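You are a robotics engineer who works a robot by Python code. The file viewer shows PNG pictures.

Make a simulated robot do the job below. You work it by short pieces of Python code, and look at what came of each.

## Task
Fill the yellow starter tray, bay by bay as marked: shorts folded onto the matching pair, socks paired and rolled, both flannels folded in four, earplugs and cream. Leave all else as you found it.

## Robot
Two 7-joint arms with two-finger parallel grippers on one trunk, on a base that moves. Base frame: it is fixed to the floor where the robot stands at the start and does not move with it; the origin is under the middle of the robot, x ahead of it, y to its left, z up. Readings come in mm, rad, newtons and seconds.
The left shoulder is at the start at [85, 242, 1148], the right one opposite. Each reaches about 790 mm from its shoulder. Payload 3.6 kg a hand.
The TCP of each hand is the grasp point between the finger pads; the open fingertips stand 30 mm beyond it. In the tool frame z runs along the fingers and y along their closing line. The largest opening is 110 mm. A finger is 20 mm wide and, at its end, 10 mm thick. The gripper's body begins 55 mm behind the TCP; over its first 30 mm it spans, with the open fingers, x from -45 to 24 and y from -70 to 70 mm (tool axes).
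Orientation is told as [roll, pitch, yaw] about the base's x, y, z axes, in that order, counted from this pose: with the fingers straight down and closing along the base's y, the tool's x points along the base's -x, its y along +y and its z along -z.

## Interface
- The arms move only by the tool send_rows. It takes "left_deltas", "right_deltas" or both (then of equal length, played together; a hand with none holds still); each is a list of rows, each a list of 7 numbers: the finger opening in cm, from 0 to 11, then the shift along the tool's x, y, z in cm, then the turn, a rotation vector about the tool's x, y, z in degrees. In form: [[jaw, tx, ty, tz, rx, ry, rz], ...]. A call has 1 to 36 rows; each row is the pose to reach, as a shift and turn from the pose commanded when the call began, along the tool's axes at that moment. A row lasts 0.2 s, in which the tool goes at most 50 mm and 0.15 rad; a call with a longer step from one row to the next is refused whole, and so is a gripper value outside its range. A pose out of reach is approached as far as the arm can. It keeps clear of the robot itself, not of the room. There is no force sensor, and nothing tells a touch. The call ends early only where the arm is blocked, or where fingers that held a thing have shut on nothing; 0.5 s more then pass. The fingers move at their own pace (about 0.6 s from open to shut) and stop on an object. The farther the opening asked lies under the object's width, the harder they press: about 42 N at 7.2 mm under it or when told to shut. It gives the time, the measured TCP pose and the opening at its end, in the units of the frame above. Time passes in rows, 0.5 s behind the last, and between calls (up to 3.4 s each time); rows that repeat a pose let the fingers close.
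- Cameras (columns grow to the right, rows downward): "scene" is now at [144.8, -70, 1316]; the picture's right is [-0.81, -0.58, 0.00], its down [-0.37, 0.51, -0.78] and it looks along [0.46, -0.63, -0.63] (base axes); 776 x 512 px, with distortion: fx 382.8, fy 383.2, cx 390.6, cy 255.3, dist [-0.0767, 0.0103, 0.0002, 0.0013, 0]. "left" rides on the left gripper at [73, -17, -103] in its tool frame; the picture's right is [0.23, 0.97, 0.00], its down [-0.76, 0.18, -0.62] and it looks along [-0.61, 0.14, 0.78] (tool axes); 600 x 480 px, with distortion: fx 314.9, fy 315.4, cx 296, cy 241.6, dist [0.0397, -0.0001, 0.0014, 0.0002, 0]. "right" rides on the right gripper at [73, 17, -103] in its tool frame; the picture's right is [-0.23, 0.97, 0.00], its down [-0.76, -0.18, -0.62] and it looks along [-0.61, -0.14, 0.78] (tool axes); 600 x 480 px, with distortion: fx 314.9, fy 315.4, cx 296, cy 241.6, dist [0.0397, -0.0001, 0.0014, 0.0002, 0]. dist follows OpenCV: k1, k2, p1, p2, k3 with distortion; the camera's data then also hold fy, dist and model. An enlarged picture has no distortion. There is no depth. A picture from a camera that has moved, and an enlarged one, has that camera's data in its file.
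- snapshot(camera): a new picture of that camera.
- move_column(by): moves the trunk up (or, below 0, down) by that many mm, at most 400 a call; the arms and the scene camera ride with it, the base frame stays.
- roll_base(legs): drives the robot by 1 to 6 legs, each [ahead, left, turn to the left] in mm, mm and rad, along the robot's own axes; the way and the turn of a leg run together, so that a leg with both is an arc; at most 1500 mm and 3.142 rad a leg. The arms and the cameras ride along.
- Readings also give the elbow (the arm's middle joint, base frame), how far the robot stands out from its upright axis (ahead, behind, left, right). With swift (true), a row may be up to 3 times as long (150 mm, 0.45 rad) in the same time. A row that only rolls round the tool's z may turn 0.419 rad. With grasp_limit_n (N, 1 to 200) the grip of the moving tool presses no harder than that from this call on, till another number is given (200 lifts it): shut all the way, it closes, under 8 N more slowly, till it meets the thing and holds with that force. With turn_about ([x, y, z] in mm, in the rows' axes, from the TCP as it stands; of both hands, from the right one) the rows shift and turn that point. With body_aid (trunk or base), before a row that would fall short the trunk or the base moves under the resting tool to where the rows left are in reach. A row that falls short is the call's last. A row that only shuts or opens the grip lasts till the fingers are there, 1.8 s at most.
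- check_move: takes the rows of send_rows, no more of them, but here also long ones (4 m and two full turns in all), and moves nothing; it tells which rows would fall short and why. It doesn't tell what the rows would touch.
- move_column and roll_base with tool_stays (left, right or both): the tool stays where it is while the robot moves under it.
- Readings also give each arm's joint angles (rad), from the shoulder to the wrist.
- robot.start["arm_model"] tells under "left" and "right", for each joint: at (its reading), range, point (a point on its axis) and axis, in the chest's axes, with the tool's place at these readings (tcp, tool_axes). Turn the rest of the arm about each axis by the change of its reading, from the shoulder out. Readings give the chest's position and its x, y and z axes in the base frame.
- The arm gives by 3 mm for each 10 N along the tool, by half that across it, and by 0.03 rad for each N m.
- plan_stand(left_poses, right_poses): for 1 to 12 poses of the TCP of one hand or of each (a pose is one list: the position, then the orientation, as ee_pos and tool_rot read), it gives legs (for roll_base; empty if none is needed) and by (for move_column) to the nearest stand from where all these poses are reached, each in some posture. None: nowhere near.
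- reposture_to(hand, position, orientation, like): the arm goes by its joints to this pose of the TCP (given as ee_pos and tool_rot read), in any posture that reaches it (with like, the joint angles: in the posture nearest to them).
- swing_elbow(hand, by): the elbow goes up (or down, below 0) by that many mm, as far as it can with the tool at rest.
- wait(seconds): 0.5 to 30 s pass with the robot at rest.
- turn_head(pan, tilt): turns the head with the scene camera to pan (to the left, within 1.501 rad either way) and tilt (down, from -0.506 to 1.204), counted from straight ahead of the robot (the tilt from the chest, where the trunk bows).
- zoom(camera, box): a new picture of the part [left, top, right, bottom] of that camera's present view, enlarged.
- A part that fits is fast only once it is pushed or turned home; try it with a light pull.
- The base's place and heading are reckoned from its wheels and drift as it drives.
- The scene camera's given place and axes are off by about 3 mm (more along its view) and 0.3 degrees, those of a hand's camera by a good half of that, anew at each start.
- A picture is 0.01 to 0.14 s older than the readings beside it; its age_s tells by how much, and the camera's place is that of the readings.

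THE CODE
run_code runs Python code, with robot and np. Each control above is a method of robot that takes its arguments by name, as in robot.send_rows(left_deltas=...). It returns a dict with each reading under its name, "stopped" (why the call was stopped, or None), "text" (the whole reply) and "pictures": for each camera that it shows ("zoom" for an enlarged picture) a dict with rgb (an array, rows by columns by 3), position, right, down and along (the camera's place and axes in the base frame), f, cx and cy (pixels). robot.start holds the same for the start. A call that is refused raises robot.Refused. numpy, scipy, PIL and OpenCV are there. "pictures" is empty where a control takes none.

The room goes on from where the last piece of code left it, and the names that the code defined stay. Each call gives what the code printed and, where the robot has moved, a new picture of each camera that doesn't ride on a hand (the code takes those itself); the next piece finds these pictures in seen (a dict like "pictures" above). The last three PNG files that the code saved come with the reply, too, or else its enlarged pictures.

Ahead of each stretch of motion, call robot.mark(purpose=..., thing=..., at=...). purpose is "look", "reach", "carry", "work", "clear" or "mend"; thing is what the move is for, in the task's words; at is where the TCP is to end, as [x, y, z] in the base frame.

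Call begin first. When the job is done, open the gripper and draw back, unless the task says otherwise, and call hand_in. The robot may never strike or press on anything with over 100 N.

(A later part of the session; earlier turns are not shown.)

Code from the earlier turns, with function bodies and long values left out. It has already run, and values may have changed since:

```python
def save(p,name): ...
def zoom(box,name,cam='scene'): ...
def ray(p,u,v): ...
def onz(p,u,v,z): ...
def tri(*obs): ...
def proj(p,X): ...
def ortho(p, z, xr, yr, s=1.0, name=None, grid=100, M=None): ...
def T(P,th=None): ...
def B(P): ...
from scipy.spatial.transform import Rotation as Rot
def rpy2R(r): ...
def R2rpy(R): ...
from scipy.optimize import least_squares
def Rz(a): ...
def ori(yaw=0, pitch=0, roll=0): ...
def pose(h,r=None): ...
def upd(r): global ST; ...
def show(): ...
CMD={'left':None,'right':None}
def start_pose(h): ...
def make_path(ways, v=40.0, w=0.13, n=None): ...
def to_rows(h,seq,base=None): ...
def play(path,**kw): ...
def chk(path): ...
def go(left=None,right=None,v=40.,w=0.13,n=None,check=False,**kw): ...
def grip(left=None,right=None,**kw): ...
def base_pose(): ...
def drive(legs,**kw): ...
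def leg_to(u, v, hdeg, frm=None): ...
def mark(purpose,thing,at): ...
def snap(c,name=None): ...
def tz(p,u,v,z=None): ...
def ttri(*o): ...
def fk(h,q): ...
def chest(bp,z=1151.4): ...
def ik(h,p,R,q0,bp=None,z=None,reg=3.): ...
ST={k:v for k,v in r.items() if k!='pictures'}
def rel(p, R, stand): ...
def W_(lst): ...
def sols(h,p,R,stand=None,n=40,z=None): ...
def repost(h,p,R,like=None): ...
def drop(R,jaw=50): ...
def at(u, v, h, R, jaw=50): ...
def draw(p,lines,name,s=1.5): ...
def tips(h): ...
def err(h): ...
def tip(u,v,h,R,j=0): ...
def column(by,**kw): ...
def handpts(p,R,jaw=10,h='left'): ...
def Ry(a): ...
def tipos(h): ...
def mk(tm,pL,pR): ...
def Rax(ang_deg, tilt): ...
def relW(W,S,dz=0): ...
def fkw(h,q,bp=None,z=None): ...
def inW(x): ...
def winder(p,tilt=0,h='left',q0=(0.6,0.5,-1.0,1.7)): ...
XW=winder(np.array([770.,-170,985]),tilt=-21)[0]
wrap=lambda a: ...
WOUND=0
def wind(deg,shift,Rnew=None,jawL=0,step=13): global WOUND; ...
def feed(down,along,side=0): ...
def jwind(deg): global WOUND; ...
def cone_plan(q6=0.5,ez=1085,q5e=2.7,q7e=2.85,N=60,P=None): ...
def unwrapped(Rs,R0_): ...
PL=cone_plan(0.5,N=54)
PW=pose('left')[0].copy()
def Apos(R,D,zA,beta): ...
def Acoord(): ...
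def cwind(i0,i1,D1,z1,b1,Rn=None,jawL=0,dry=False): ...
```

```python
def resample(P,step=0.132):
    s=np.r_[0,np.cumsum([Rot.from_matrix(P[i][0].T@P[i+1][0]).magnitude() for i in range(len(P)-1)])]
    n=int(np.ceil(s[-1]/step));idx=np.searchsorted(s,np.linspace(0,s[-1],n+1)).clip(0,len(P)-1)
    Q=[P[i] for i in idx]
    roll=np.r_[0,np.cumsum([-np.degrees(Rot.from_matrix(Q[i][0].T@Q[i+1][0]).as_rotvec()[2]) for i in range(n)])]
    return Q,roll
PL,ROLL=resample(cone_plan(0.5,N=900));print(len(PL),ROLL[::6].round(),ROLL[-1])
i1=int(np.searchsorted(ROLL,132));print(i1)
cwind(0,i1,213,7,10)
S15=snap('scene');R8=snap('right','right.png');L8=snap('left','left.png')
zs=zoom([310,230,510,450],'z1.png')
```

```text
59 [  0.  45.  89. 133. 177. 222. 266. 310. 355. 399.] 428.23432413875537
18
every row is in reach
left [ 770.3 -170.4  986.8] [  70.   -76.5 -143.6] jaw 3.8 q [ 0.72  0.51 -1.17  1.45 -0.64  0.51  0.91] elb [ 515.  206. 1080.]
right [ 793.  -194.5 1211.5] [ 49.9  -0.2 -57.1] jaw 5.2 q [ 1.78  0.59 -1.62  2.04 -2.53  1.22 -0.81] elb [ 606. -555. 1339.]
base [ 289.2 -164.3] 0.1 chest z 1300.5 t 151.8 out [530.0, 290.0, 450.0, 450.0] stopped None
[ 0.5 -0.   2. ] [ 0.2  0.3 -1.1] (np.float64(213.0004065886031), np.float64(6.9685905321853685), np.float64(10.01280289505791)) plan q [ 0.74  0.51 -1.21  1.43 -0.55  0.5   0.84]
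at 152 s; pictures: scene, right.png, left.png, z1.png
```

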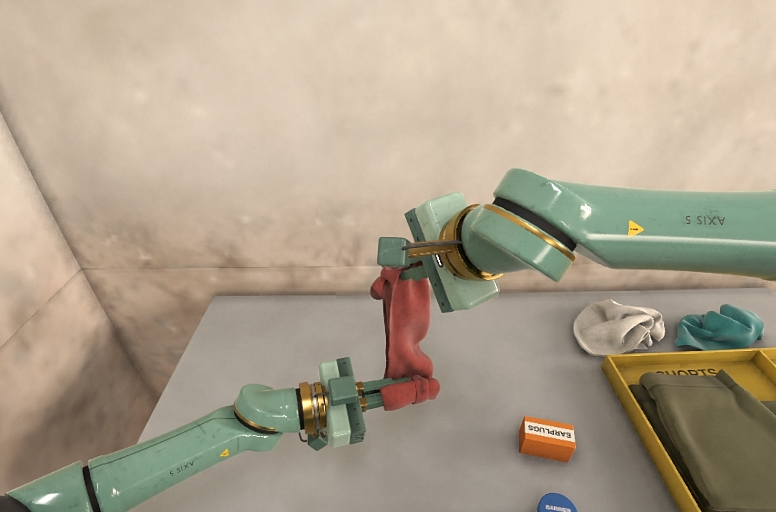

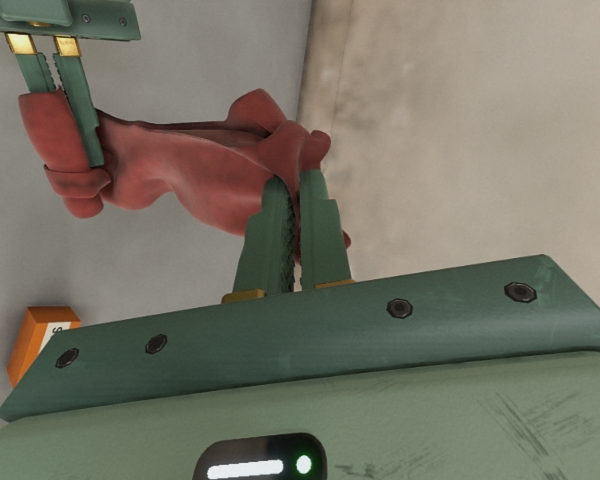

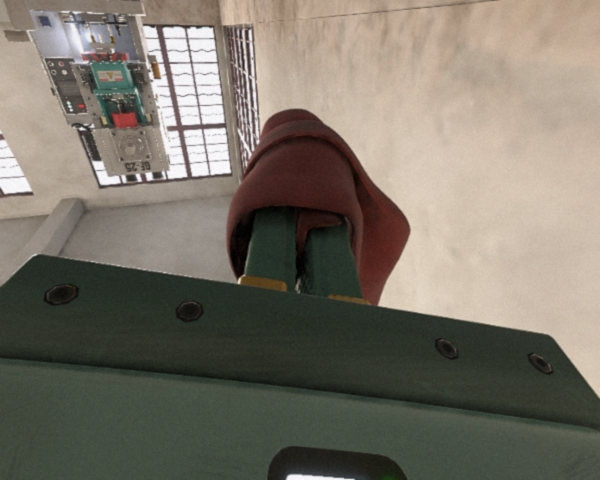

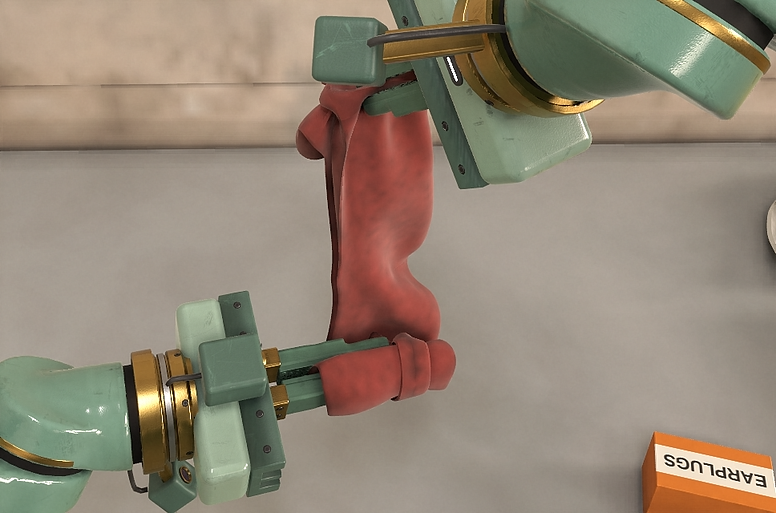

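```python
cwind(18,37,156,-6,10)
S15=snap('scene');R8=snap('right','right.png');L8=snap('left','left.png')
zs=zoom([310,250,510,450],'z1.png')
```

```text
every row is in reach
left [ 769.7 -169.8  985.7] [-95.4  38.2  32.3] jaw 3.8 q [ 0.55  0.48 -1.12  1.54  0.5   0.31  2.24] elb [ 478.  197. 1049.]
right [ 762.7 -152.6 1156.3] [ 50.   -0.2 -57.1] jaw 5.2 q [ 1.7   0.46 -1.71  2.08 -2.78  1.29 -0.61] elb [ 625. -518. 1315.]
base [ 289.2 -164.3] 0.1 chest z 1300.6 t 156.2 out [510.0, 290.0, 440.0, 420.0] stopped None
[0.  0.5 0.9] [ 0.2  0.6 -0.6] (np.float64(156.00711197289849), np.float64(-5.803262795781855), np.float64(10.015865945788553)) plan q [ 0.76  0.52 -1.45  1.53  1.01  0.5   1.8 ]
at 157 s; pictures: scene, right.png, left.png, z1.png
```

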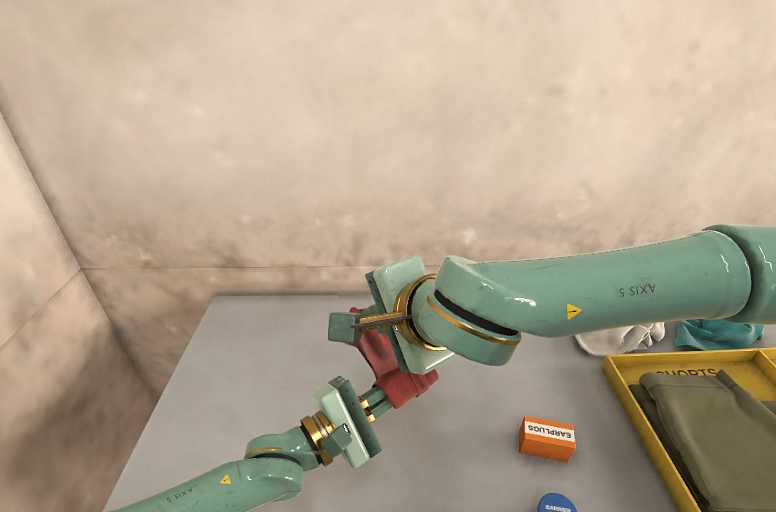

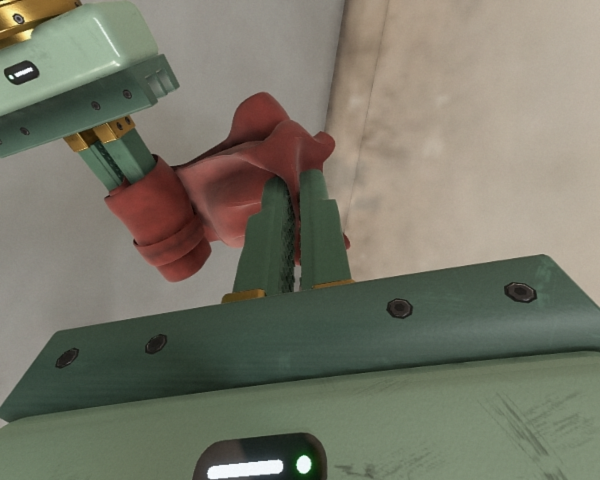

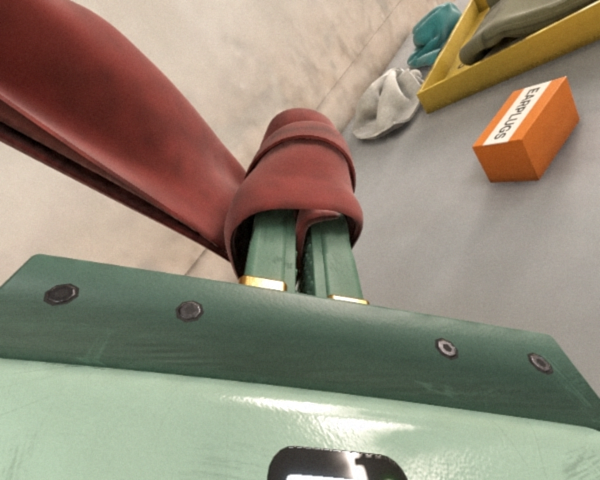

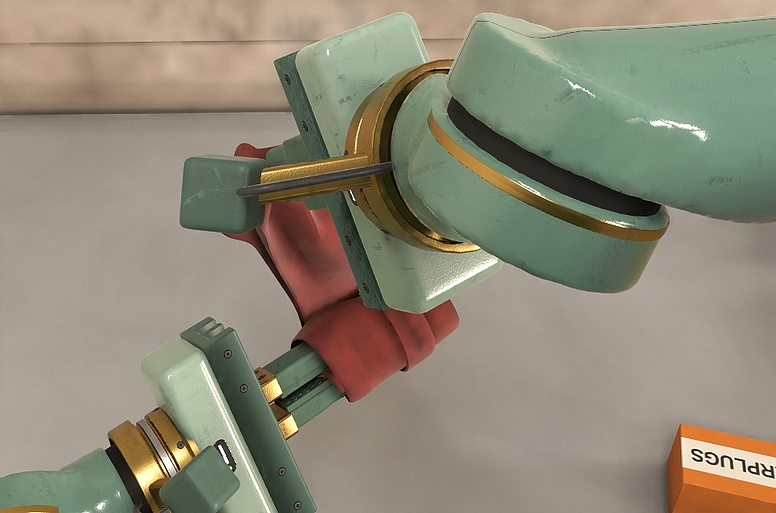

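```python
for Rn in [Rax(40,30)@ori(-50,10),Rax(40,20)@ori(-50,10)]:
    cwind(37,58,98,-6,10,Rn,dry=True)
cwind(37,50,120,-6,10,Rax(40,30)@ori(-50,10),dry=True)
```

```text
every row is in reach
every row is in reach
every row is in reach
at 157 s; pictures: scene
```

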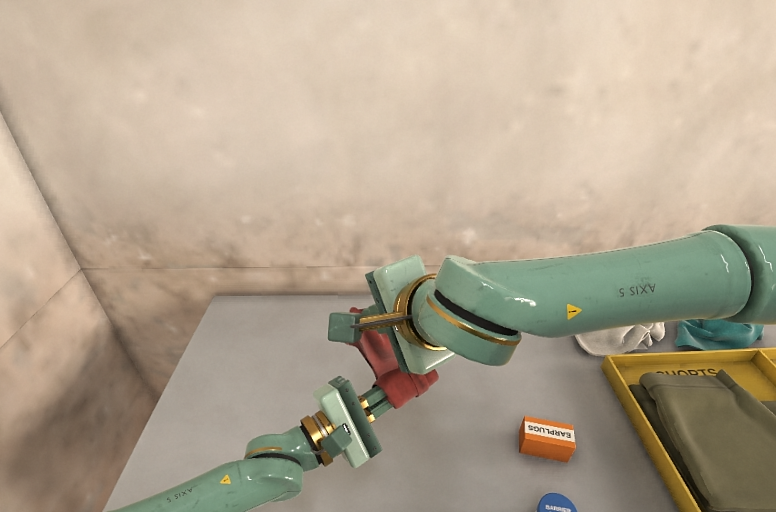

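```python
cwind(37,58,93,-6,10,Rax(40,25)@ori(-48,12))
print(robot.check_move(left_deltas=[[0,0,0,0,0,0,-5.*(i+1)] for i in range(30)])['text'])
S15=snap('scene');R8=snap('right','right.png');L8=snap('left','left.png')
zs=zoom([310,270,510,460],'z1.png')
```

```text
every row is in reach
left [ 769.8 -170.3  985.7] [  73.5  -12.8 -130.9] jaw 3.8 q [ 0.66  0.52 -1.23  1.79  2.8   0.49  2.69] elb [ 501.  210. 1072.]
right [ 789.3 -184.5 1100.8] [ 25.7   9.8 -42.9] jaw 5.2 q [ 1.66  0.47 -1.7   1.67 -1.9   1.14 -1.45] elb [ 625. -521. 1304.]
base [ 289.2 -164.3] 0.1 chest z 1302.0 t 162.0 out [540.0, 290.0, 450.0, 420.0] stopped None
[0.1 0.  0.9] [-0.2  0.8 -0.4] (np.float64(92.99490615517743), np.float64(-6.078524663721728), np.float64(9.934555760834375)) plan q [ 0.74  0.54 -1.33  1.78  2.7   0.5   2.85]
left hand would fall short: row 6, 7, 8, 9, 10, 11, 12, 13, 14, 15, 16, 17, 18, 19, 20, 21, 22, 23, 24, 25, 26, 27, 28, 29, 30 (row 6: joint 5, 7 at its end (1 is at the shoulder); short by 2.0 mm and 0.087 rad; another posture of the arm reaches the last pose; with body_aid the robot looks for a place from which the rows are in reach)
at 162 s; pictures: scene, right.png, left.png, z1.png
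```

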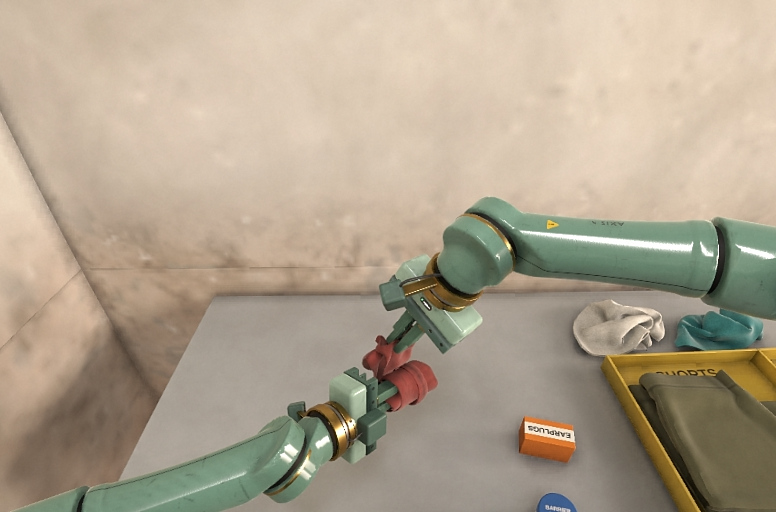

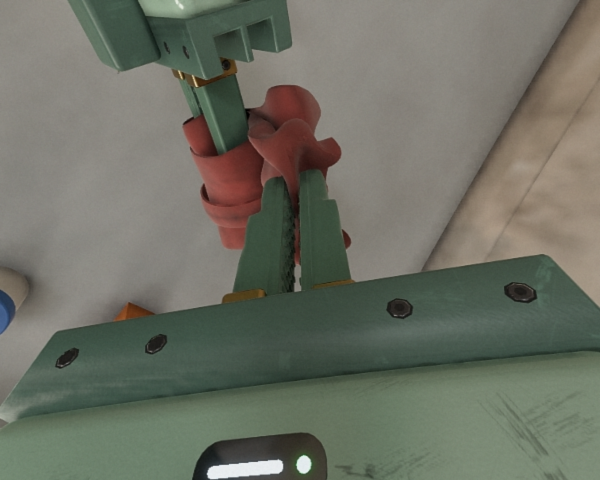

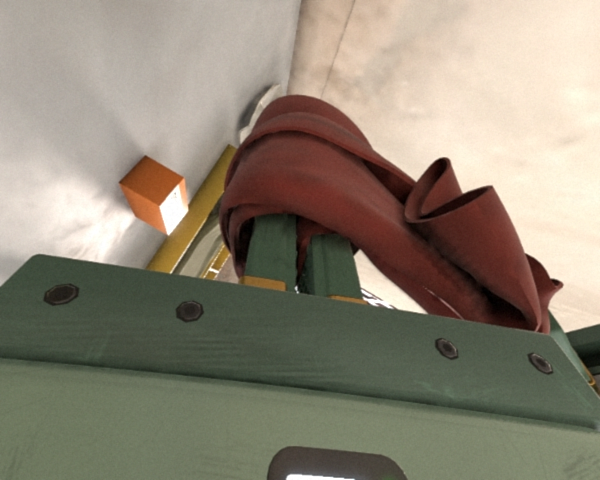

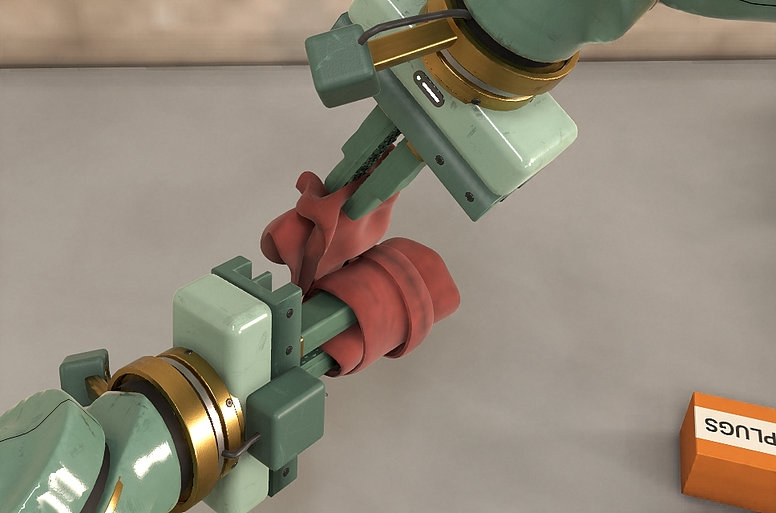

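```python
pw,Rw=pose('left');dW=Rw[:,2];hd=np.degrees(np.arctan2(dW[1],dW[0]));print(hd,dW,Rw[:,0])
RG=Rax(hd+90,22)@ori(hd,12)
W=[]
for D,z,b in [(81,2,-13),(69,10,-40),(57,16,-66),(48,18,-90),(45,18,-103)]:
    W.append((Apos(Rw,D,z,b)-RG@[0,0,30],RG,0))
t=go(right=W,v=18,check=True)
if 'every row' in t: go(right=W,v=18)
show();print(err('right'),err('left'))
S15=snap('scene');R8=snap('right','right.png');L8=snap('left','left.png')
zs=zoom([310,290,510,480],'z1.png')
```

```text
-44.609110778307766 [ 0.68409578 -0.67482467 -0.27681154] [ 0.63805942  0.73754325 -0.22115633]
9 rows: every row is in reach
left [ 765.3 -171.   973.5] [  72.1  -12.2 -130.8] jaw 3.8 q [ 0.66  0.52 -1.25  1.78  2.8   0.5   2.68] elb [ 499.  208. 1071.]
right [ 750.6 -221.9 1009.8] [ 25.1  10.8 -39.5] jaw 5.6 q [ 1.49  0.6  -1.77  1.79 -2.    0.99 -1.45] elb [ 603. -557. 1255.]
base [ 289.1 -164.3] 0.1 chest z 1302.0 t 164.6 out [510.0, 290.0, 440.0, 460.0] stopped None
[ 4.6  2.  12.5] [ -4.4  -0.7 -11.3]
at 166 s; pictures: scene, right.png, left.png, z1.png
```

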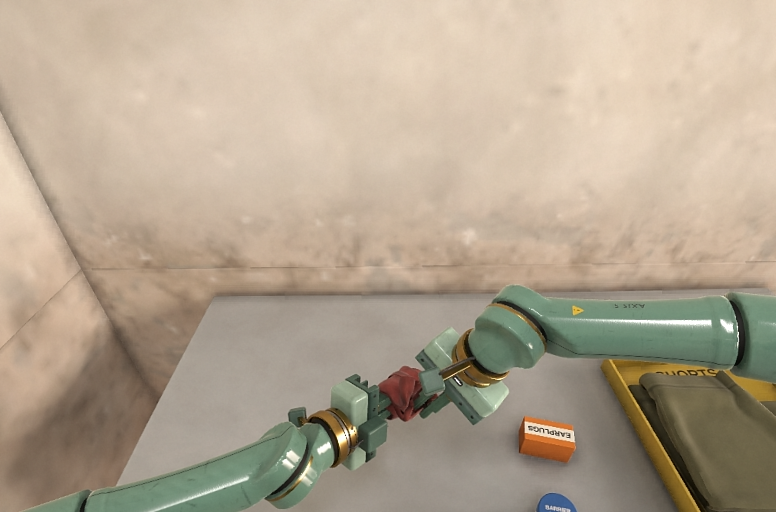

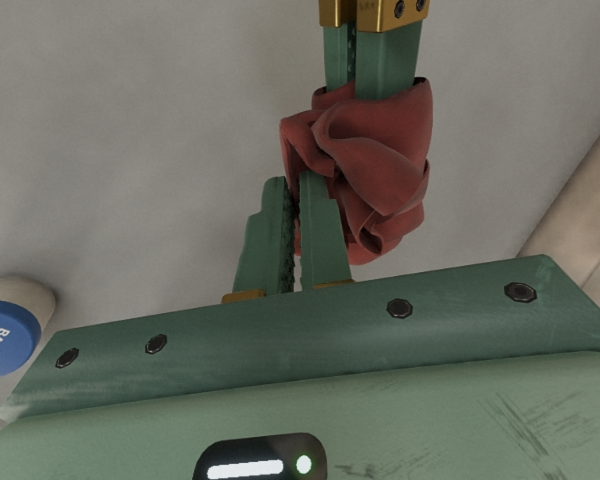

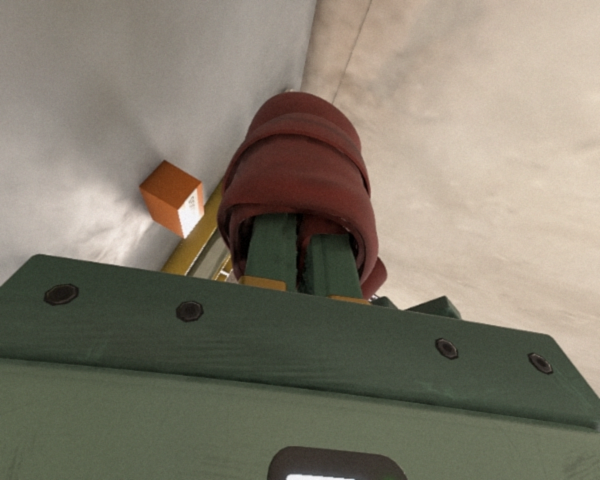

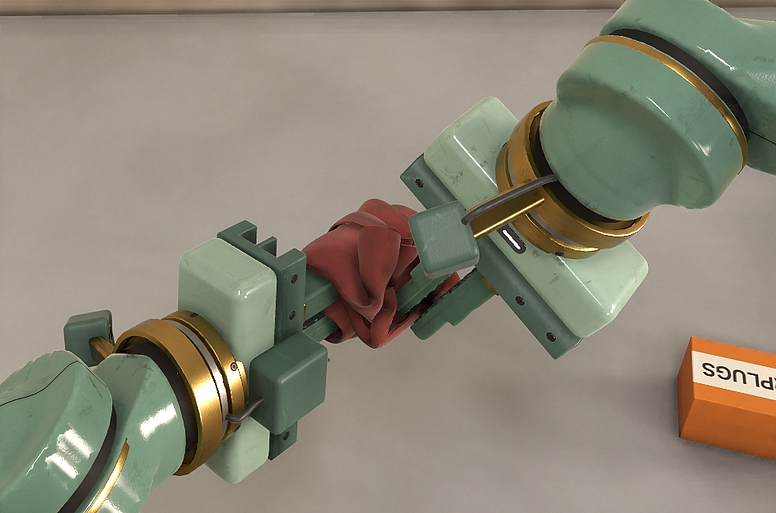

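```python
pr,Rr=CMD['right']
go(right=[(pr+[6,3,27],Rr,0)],n=2);print(err('right'),err('left'))
grip(right=22)
pr,Rr=CMD['right'];near=-np.array([np.cos(np.radians(hd+90)),np.sin(np.radians(hd+90)),0])
go(right=[(pr+28*near+[0,0,2],Rr,24),(pr+45*near+[0,0,25],Rr,40),(pr+40*near+[0,0,75]+22*dW,Rr,75)],v=22);show();print(err('right'),err('left'))
S15=snap('scene');R8=snap('right','right.png');L8=snap('left','left.png')
zs=zoom([310,290,510,480],'z1.png')
```

```text
[1.1 1.  3.5] [-2.2 -0.4 -3.1]
left [ 769.4 -170.4  985.2] [  73.5  -12.9 -131. ] jaw 3.8 q [ 0.66  0.52 -1.23  1.79  2.8   0.49  2.69] elb [ 501.  210. 1072.]
right [ 738.9 -263.8 1093.6] [ 22.4  11.4 -40. ] jaw 74.5 q [ 1.67  0.74 -1.72  1.92 -1.85  1.18 -1.57] elb [ 583. -594. 1304.]
base [ 289.1 -164.3] 0.1 chest z 1302.0 t 169.8 out [510.0, 290.0, 450.0, 500.0] stopped None
[-0.1  0.4  0.4] [-0.3 -0.1  0.4]
at 171 s; pictures: scene, right.png, left.png, z1.png
```

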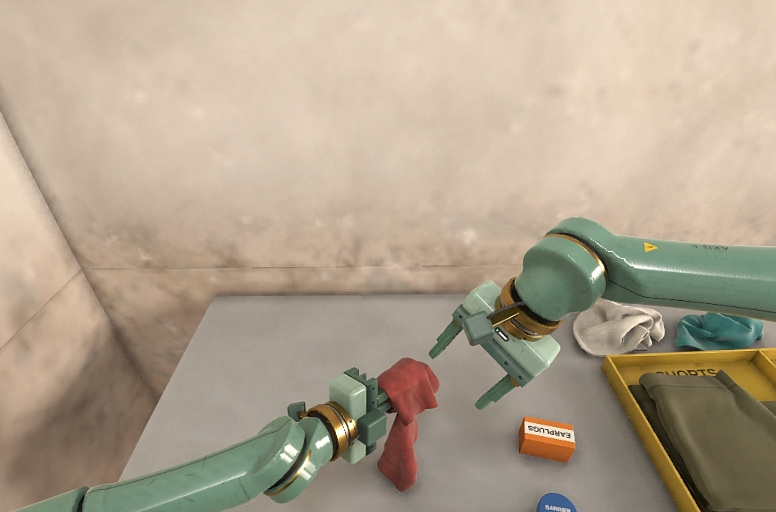

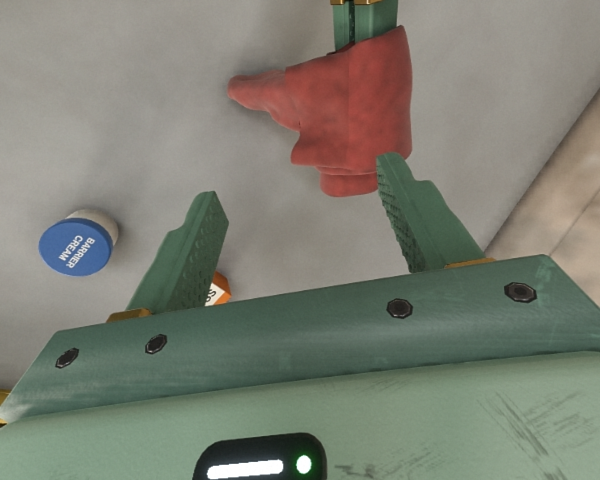

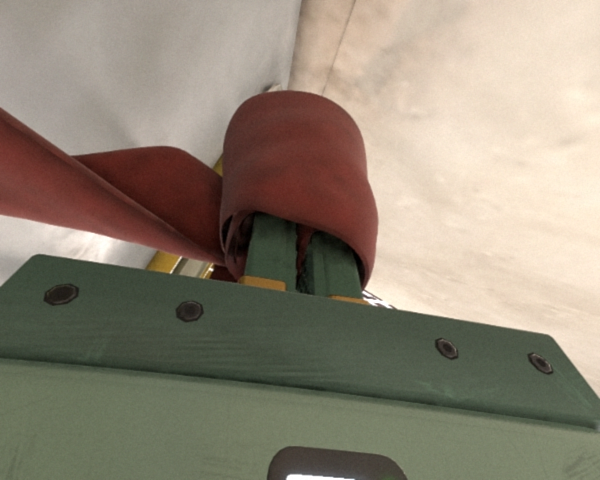

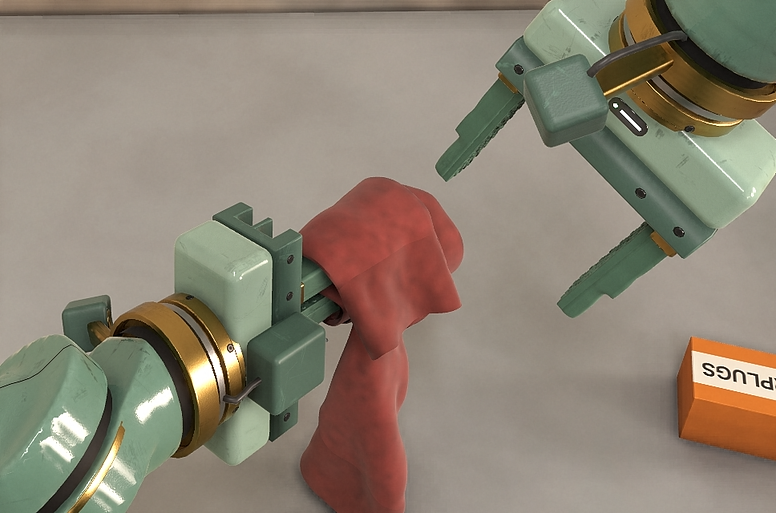

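```python
pw,Rw=pose('left');dW=Rw[:,2]
def inA(x):
    pw,Rw=pose('left');d=Rw[:,2];up=np.array([0,0,1.])-d[2]*d;up/=np.linalg.norm(up);side=np.cross(up,d);r=np.array(x)-pw
    return dict(side=round(r@side),up=round(r@up),z=round(r@d))
for n,a,b in [('cuff c1',(461,308),(291,160)),('cuff c2',(376,360),(286,67)),('roll end',(463,245),(350,197))]:
    x,e=ttri((zs,*a),(R8,*b));print(n,x,e,inA(x))
x,e=ttri((S15,403,491),(R8,228,85));print('tail end',x,e,inA(x))
x,e=ttri((S15,378,465),(R8,230,80));print('tail end',x,e,inA(x))
zr=zoom([200,0,440,220],'z2.png','right');zs2=zoom([340,350,470,505],'z3.png')
```

```text
cuff c1 [ 772.7 -236.3  946.1] [2.0, 2.0] {'side': -44, 'up': -24, 'z': 58}
cuff c2 [ 730.4 -184.2  962. ] [2.1, 2.1] {'side': -37, 'up': -27, 'z': -11}
roll end [ 839.5 -240.5  931.4] [12.0, 12.0] {'side': 0, 'up': -24, 'z': 110}
tail end [ 717.5 -187.   773.5] [2.3, 2.3] {'side': -48, 'up': -210, 'z': 34}
tail end [ 718.1 -168.5  848.9] [26.7, 26.7] {'side': -35, 'up': -141, 'z': 1}
at 171 s; pictures: z2.png, z3.png
```

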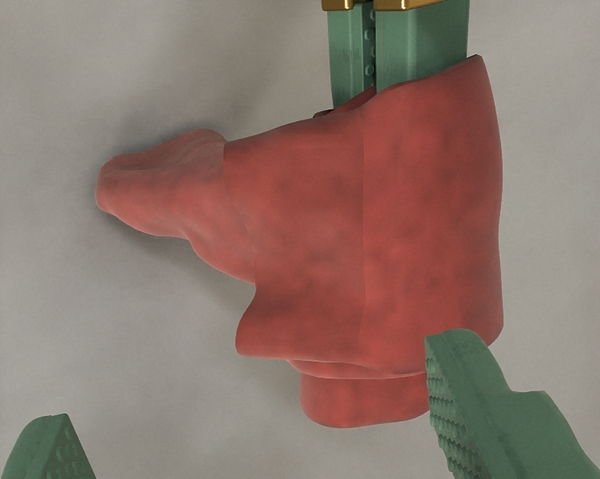

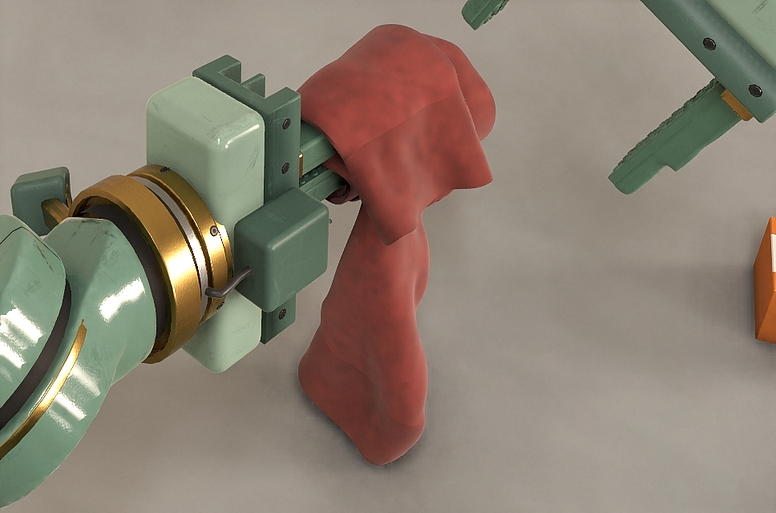

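```python
qc=np.array(ST['left_joint angles'])
def Bpose(P,tilt,w=(2.7,0.5,2.7)):
    def f(x):
        a,R,pts=fkw('left',np.r_[x,w]);return np.r_[a-P,300*(R[2,2]-np.sin(np.radians(tilt)))]
    s=least_squares(f,qc[:4]);a,R,pts=fkw('left',np.r_[s.x,w]);return R,s.x.round(2),pts[3].round(),round(np.linalg.norm(s.fun),1)
def frame(R):
    d=R[:,2];up=np.array([0,0,1.])-d[2]*d;up/=np.linalg.norm(up);return d,up,np.cross(up,d)
def rollpos(R):
    d,up,side=frame(R);return np.degrees(np.arctan2(R[:,0]@side,R[:,0]@up))
print('now',rollpos(Rw))
for P in [(720,-215,1060),(700,-200,1070),(700,-230,1070)]:
    for tl in [-10,-5,0]:
        R,x,el,e=Bpose(np.array(P,float),tl);print(P,tl,x,el,e,'hd',round(np.degrees(np.arctan2(R[1,2],R[0,2]))),'roll',round(rollpos(R)),robot.check_move(left_deltas=to_rows('left',make_path({'left':[(P,R,0)]})['left']))['text'][:90])
```

```text
now 103.42487180693772
(720, -215, 1060) -10 [ 0.92  0.57 -1.48  1.98] [ 545.  220. 1120.] 0.0 hd -57 roll 90 every row is in reach
(720, -215, 1060) -5 [ 0.57  0.47 -1.16  1.98] [ 484.  195. 1053.] 0.0 hd -50 roll 107 every row is in reach
(720, -215, 1060) 0 [ 0.15  0.16 -0.79  1.99] [379. 105. 992.] 7.5 hd -37 roll 136 every row is in reach
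(700, -200, 1070) -10 [ 0.94  0.64 -1.5   2.08] [ 539.  241. 1132.] 0.0 hd -58 roll 89 every row is in reach
(700, -200, 1070) -5 [ 0.61  0.56 -1.2   2.08] [ 485.  221. 1068.] 0.0 hd -52 roll 104 every row is in reach
(700, -200, 1070) 0 [ 0.08  0.2  -0.77  2.08] [359. 118. 991.] 2.0 hd -37 roll 137 every row is in reach
(700, -230, 1070) -10 [ 1.    0.55 -1.55  2.02] [ 558.  217. 1134.] 0.0 hd -61 roll 87 every row is in reach
(700, -230, 1070) -5 [ 0.67  0.49 -1.27  2.02] [ 504.  201. 1070.] 0.0 hd -55 roll 103 every row is in reach
(700, -230, 1070) 0 [ 0.14  0.16 -0.83  2.02] [376. 106. 992.] 2.0 hd -40 roll 136 every row is in reach
at 171 s; pictures: scene
```

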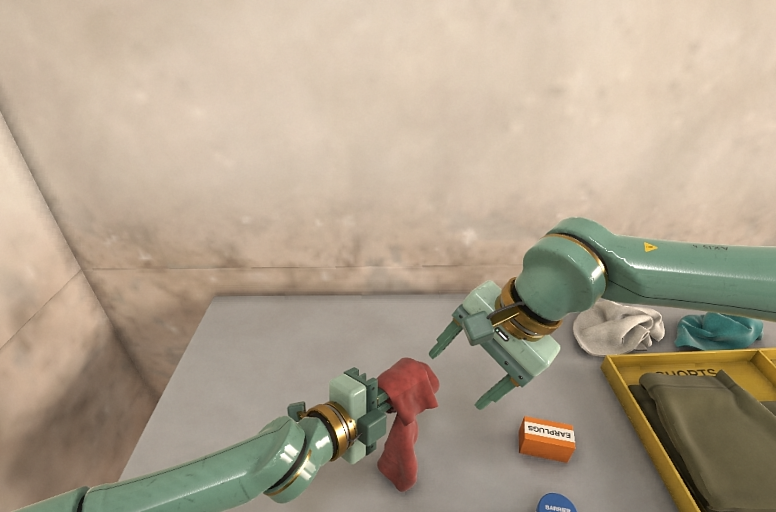

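```python
PB=np.array([700.,-222,1072]);RBn,x,el,e=Bpose(PB,-10);print(x,el,rollpos(RBn))
d,up,side=frame(RBn)
def Rbar(zdir):
    z=zdir/np.linalg.norm(zdir);x=np.array([0,0,1.])-z[2]*z;x/=np.linalg.norm(x);return np.stack([x,np.cross(z,x),z],1)
def bar(beta,rad,z,lead=0.2):
    b=np.radians(beta);n=np.cos(b)*up+np.sin(b)*side;t=np.sin(b)*up-np.cos(b)*side
    return (PB+z*d+rad*n,Rbar(-d+lead*t),0)
pr,Rr=start_pose('right')
pre=bar(228,112,125,0.1)
A1=[(pr+[10,-60,20],Rax(40,10)@ori(-50,40),30),pre]
A2=[bar(228,105,25,0.15)]
A3=[bar(205,68,25),bar(180,58,25),bar(150,54,25),bar(120,53,25),bar(90,52,25),bar(60,52,25),bar(30,52,25),bar(0,52,25),bar(-30,52,25),bar(-60,54,25),bar(-90,60,25),bar(-110,75,25)]
go(left=[(pose('left')[0]+[-15,-5,20],None,0),(PB,RBn,0)]+[(None,)]*13,right=A1+A2+A3,check=True)
```

```text
[ 1.    0.58 -1.55  2.04] [ 555.  224. 1137.] 86.96589573148006
26 rows: every row is in reach
at 171 s; pictures: scene
```

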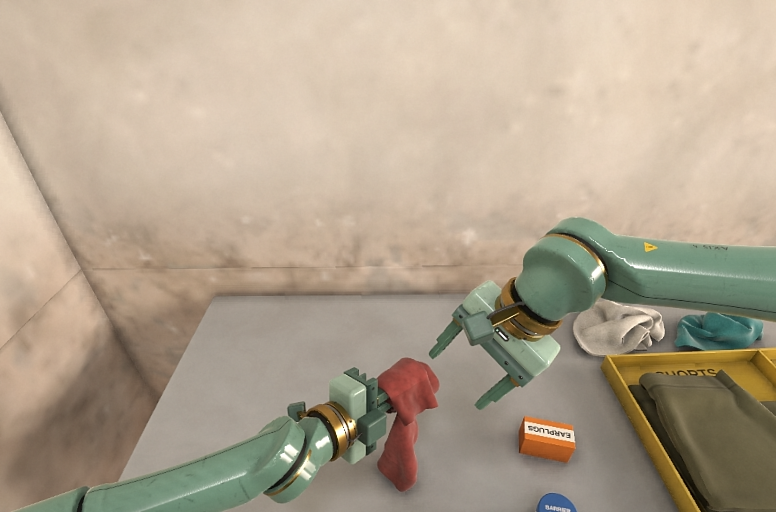

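```python
mark("mend","socks, wrap the loose end back on the roll",pre[0])
go(left=[(pose('left')[0]+[-10,-3,15],None,0),(PB,RBn,0)],right=A1,v=25);show()
S15=snap('scene');R8=snap('right','right.png');L8=snap('left','left.png')
zs=zoom([330,290,560,512],'z1.png')
```

```text
left [ 700.4 -222.3 1073.2] [  79.8    2.7 -150.6] jaw 3.8 q [ 0.94  0.57 -1.48  2.05  2.8   0.5   2.56] elb [ 546.  223. 1124.]
right [ 681.6 -358.4  976.1] [178.   84.3 113.7] jaw 0.0 q [ 0.99  0.66 -1.64  0.92 -0.89  2.14 -2.98] elb [ 544. -574. 1140.]
base [ 289.2 -164.3] 0.1 chest z 1301.7 t 174.0 out [520.0, 290.0, 450.0, 470.0] stopped None
at 176 s; pictures: scene, right.png, left.png, z1.png
```

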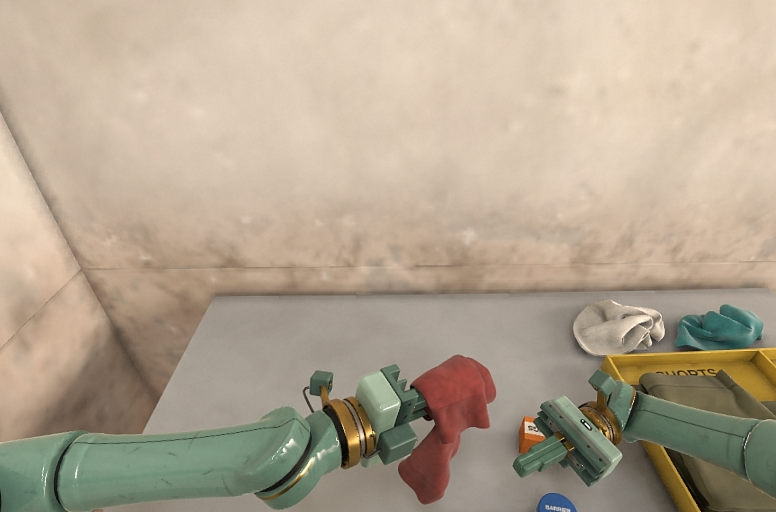

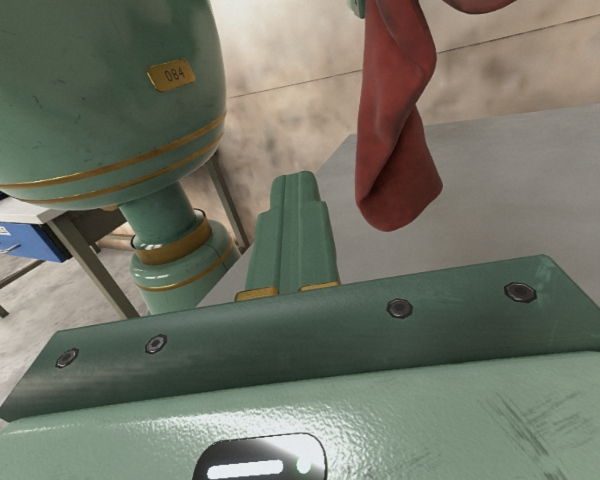

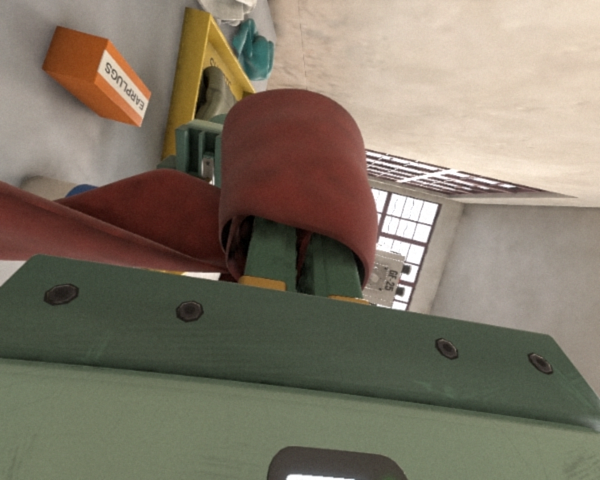

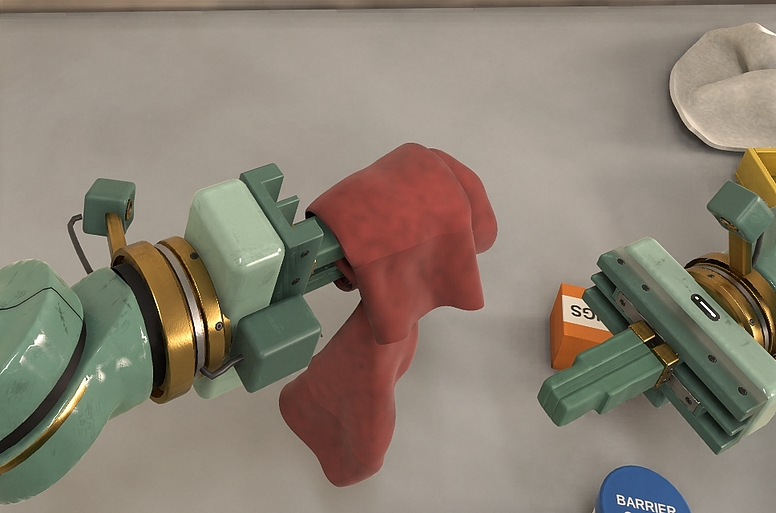

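```python
for n,a,b in [('low corner',(340,487),(385,231)),('other corner',(281,402),(442,185)),('bulge',(414,345),(435,55))]:
    x,e=ttri((zs,*a),(R8,*b));print(n,x,e,inA(x))
# edges where the tail passes 60 mm under the axis
pw,Rw=pose('left');d,up,side=frame(Rw)
def onplane(p,uv,P0,n):
    o,r=ray(p,*uv);o=T(o);r=T(r);return o+r*((P0-o)@n)/(r@n)
for s in (-20,-35):
    print(s,[inA(onplane(zs,uv,pw+s*side,side)) for uv in [(360,302),(335,335),(418,322),(414,350),(398,380)]])
print([inA(onplane(L8,uv,pw-30*side,side)) for uv in [(218,278),(100,262),(215,180),(160,170)]])
```

```text
low corner [ 665.1 -210.   872.3] [8.5, 8.5] {'side': -24, 'up': -203, 'z': 8}
other corner [ 706.8 -173.2  899.2] [9.5, 9.5] {'side': 30, 'up': -178, 'z': -8}
bulge [ 699.9 -248.8 1004.6] [20.0, 20.0] {'side': -14, 'up': -64, 'z': 34}
-20 [{'side': -20, 'up': -22, 'z': -15}, {'side': -20, 'up': -44, 'z': -26}, {'side': -20, 'up': -73, 'z': 42}, {'side': -20, 'up': -105, 'z': 49}, {'side': -20, 'up': -133, 'z': 44}]
-35 [{'side': -35, 'up': 7, 'z': -34}, {'side': -35, 'up': -13, 'z': -44}, {'side': -35, 'up': -39, 'z': 19}, {'side': -35, 'up': -69, 'z': 25}, {'side': -35, 'up': -95, 'z': 21}]
[{'side': -30, 'up': -31, 'z': -4}, {'side': -30, 'up': -80, 'z': -3}, {'side': -30, 'up': -49, 'z': 81}, {'side': -30, 'up': -83, 'z': 82}]
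at 176 s; pictures: none, as the robot has not moved
```

```python
PB=pw.copy()
A2=[bar(230,100,10,0.15),bar(205,70,8),bar(180,60,8),bar(150,57,16),bar(120,55,24),bar(90,54,25),bar(60,53,25)]
t=go(right=A2,v=20,check=True)
if 'every row' in t: go(right=A2,v=20)
show();print(err('right'),err('left'))
S15=snap('scene');R8=snap('right','right.png');L8=snap('left','left.png')
zs=zoom([330,270,580,512],'z1.png')
```

```text
17 rows: every row is in reach
left [ 700.4 -222.2 1073. ] [  79.9    2.7 -150.7] jaw 3.8 q [ 0.94  0.57 -1.48  2.05  2.8   0.5   2.56] elb [ 546.  223. 1124.]
right [ 754.3 -224.1 1094.8] [179.4  70.1 125.5] jaw 0.0 q [ 1.16  0.21 -1.55  0.57 -0.92  2.47 -2.89] elb [ 610. -443. 1158.]
base [ 289.2 -164.3] 0.1 chest z 1301.5 t 179.7 out [610.0, 290.0, 450.0, 340.0] stopped None
[-0.5  0.7 -0.1] [ 0.4 -0.2  1. ]
at 180 s; pictures: scene, right.png, left.png, z1.png
```

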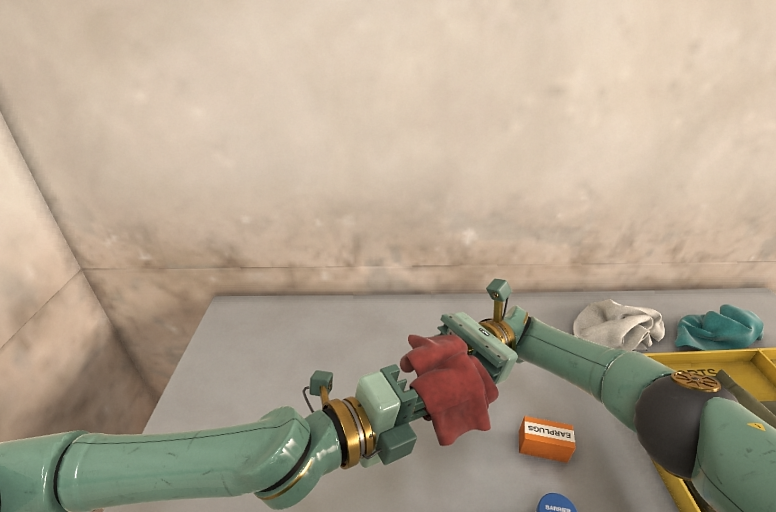

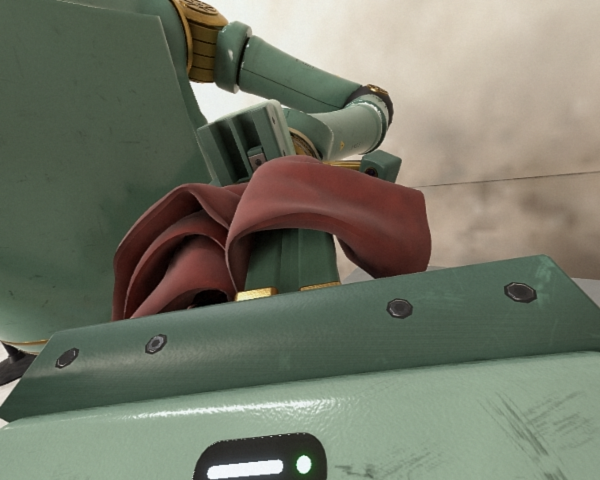

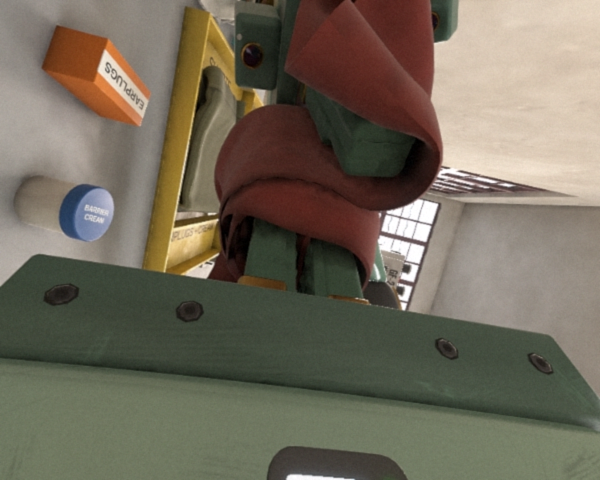

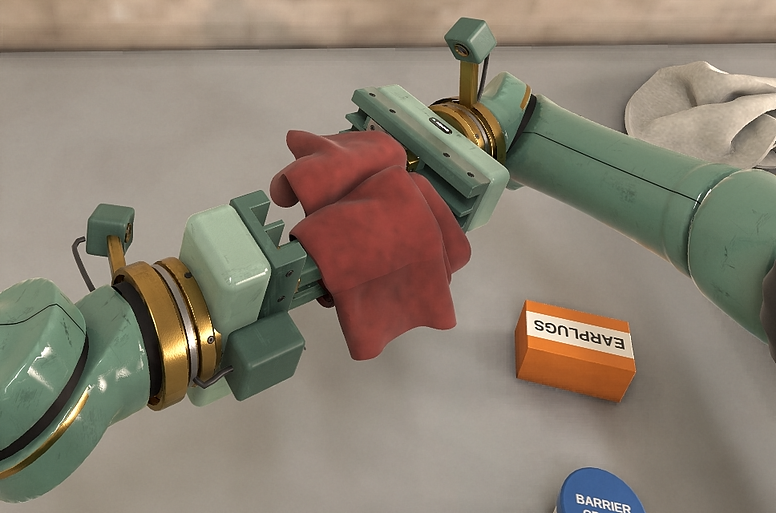

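```python
A3=[bar(30,52,28,0.12),bar(0,50,29,0.1),bar(-30,50,29,0.1),bar(-60,53,29,0.1),bar(-85,60,29,0.1)]
t=go(right=A3,v=16,check=True)
if 'every row' in t: go(right=A3,v=16)
show();print(err('right'),err('left'))
S15=snap('scene');R8=snap('right','right.png');L8=snap('left','left.png')
zs=zoom([330,270,580,512],'z1.png')
```

```text
10 rows: every row is in reach
left [ 700.6 -221.8 1072.8] [  79.8    2.7 -150.6] jaw 3.8 q [ 0.94  0.58 -1.48  2.05  2.8   0.5   2.56] elb [ 546.  223. 1124.]
right [ 662.5 -277.4 1072.8] [179.1  85.5 119.6] jaw 0.0 q [ 1.14  0.76 -1.61  1.44 -0.66  1.67 -2.52] elb [ 550. -599. 1183.]
base [ 289.1 -164.3] 0.1 chest z 1301.3 t 182.5 out [520.0, 290.0, 450.0, 500.0] stopped None
[-0.8  0.2 -0.4] [0.6 0.2 0.8]
at 183 s; pictures: scene, right.png, left.png, z1.png
```

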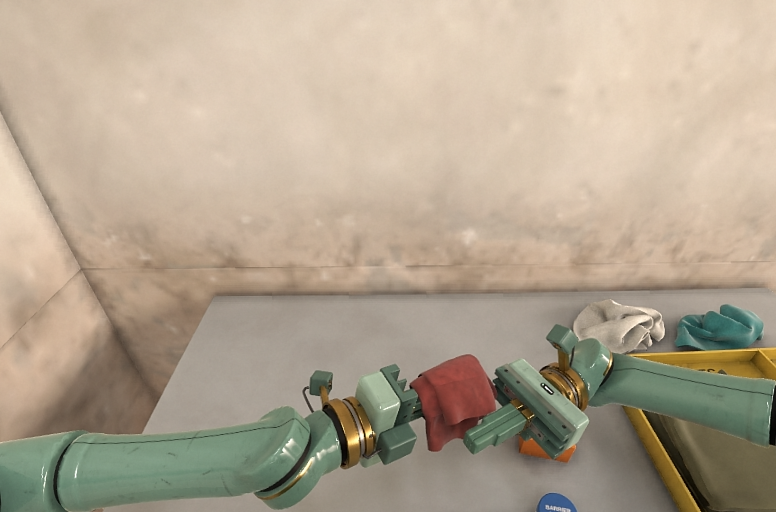

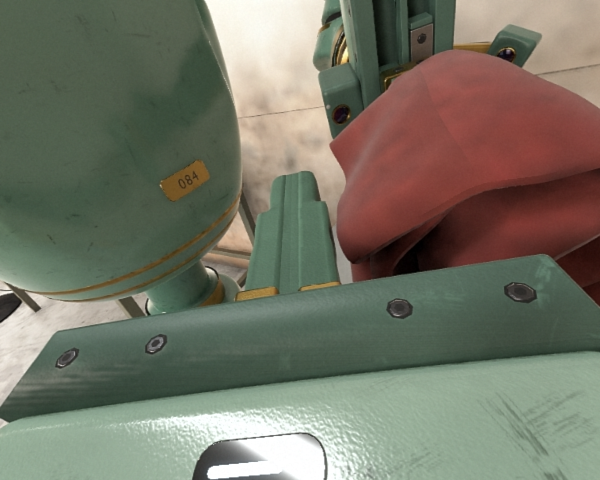

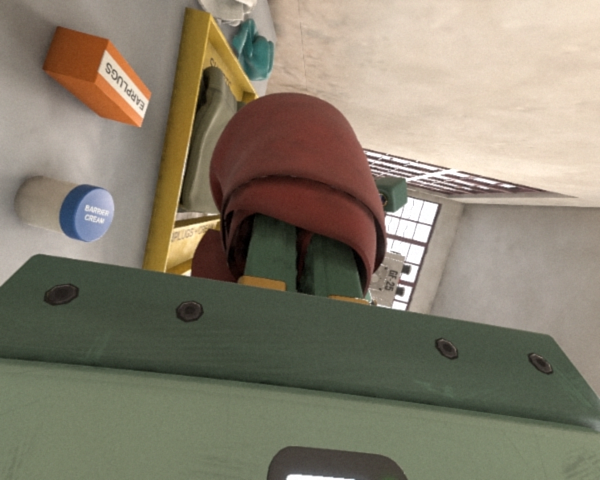

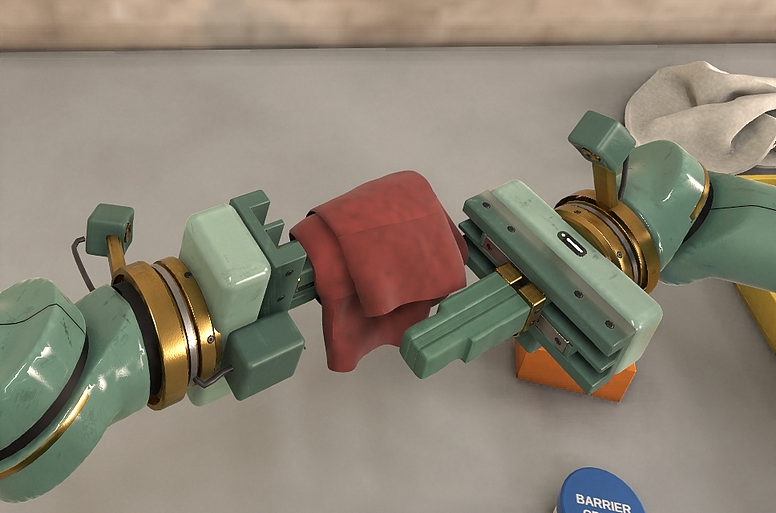

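```python
pw,Rw=pose('left');d,up,side=frame(Rw);hd=np.degrees(np.arctan2(d[1],d[0]));print(hd)
RG=ori(hd,16)
def G(s,u_,z,R=RG,j=80): return (pw+s*side+u_*up+z*d-R@[0,0,30],R,j)
W=[G(-70,15,60,ori(hd,80),10),G(-50,60,85,ori(hd,50),50),G(-6,62,56,ori(hd,22),82)]
t=go(right=W,v=28,check=True)
mark("reach","sock roll",G(-4,-8,42)[0])
if 'every row' in t: go(right=W,v=28)
show()
S15=snap('scene');R8=snap('right','right.png');L8=snap('left','left.png')
zs=zoom([330,270,580,512],'z1.png')
```

```text
-60.0896004738133
12 rows: every row is in reach
left [ 700.7 -222.1 1072.7] [  79.8    2.7 -150.6] jaw 3.8 q [ 0.93  0.57 -1.48  2.04  2.8   0.5   2.56] elb [ 546.  223. 1124.]
right [ 733.8 -291.1 1152.2] [  0.3  21.9 -60.1] jaw 81.9 q [ 1.86  0.68 -1.79  1.71 -1.51  1.54 -1.61] elb [ 588. -579. 1353.]
base [ 289.1 -164.3] 0.1 chest z 1302.2 t 185.8 out [530.0, 290.0, 450.0, 490.0] stopped None
at 186 s; pictures: scene, right.png, left.png, z1.png
```

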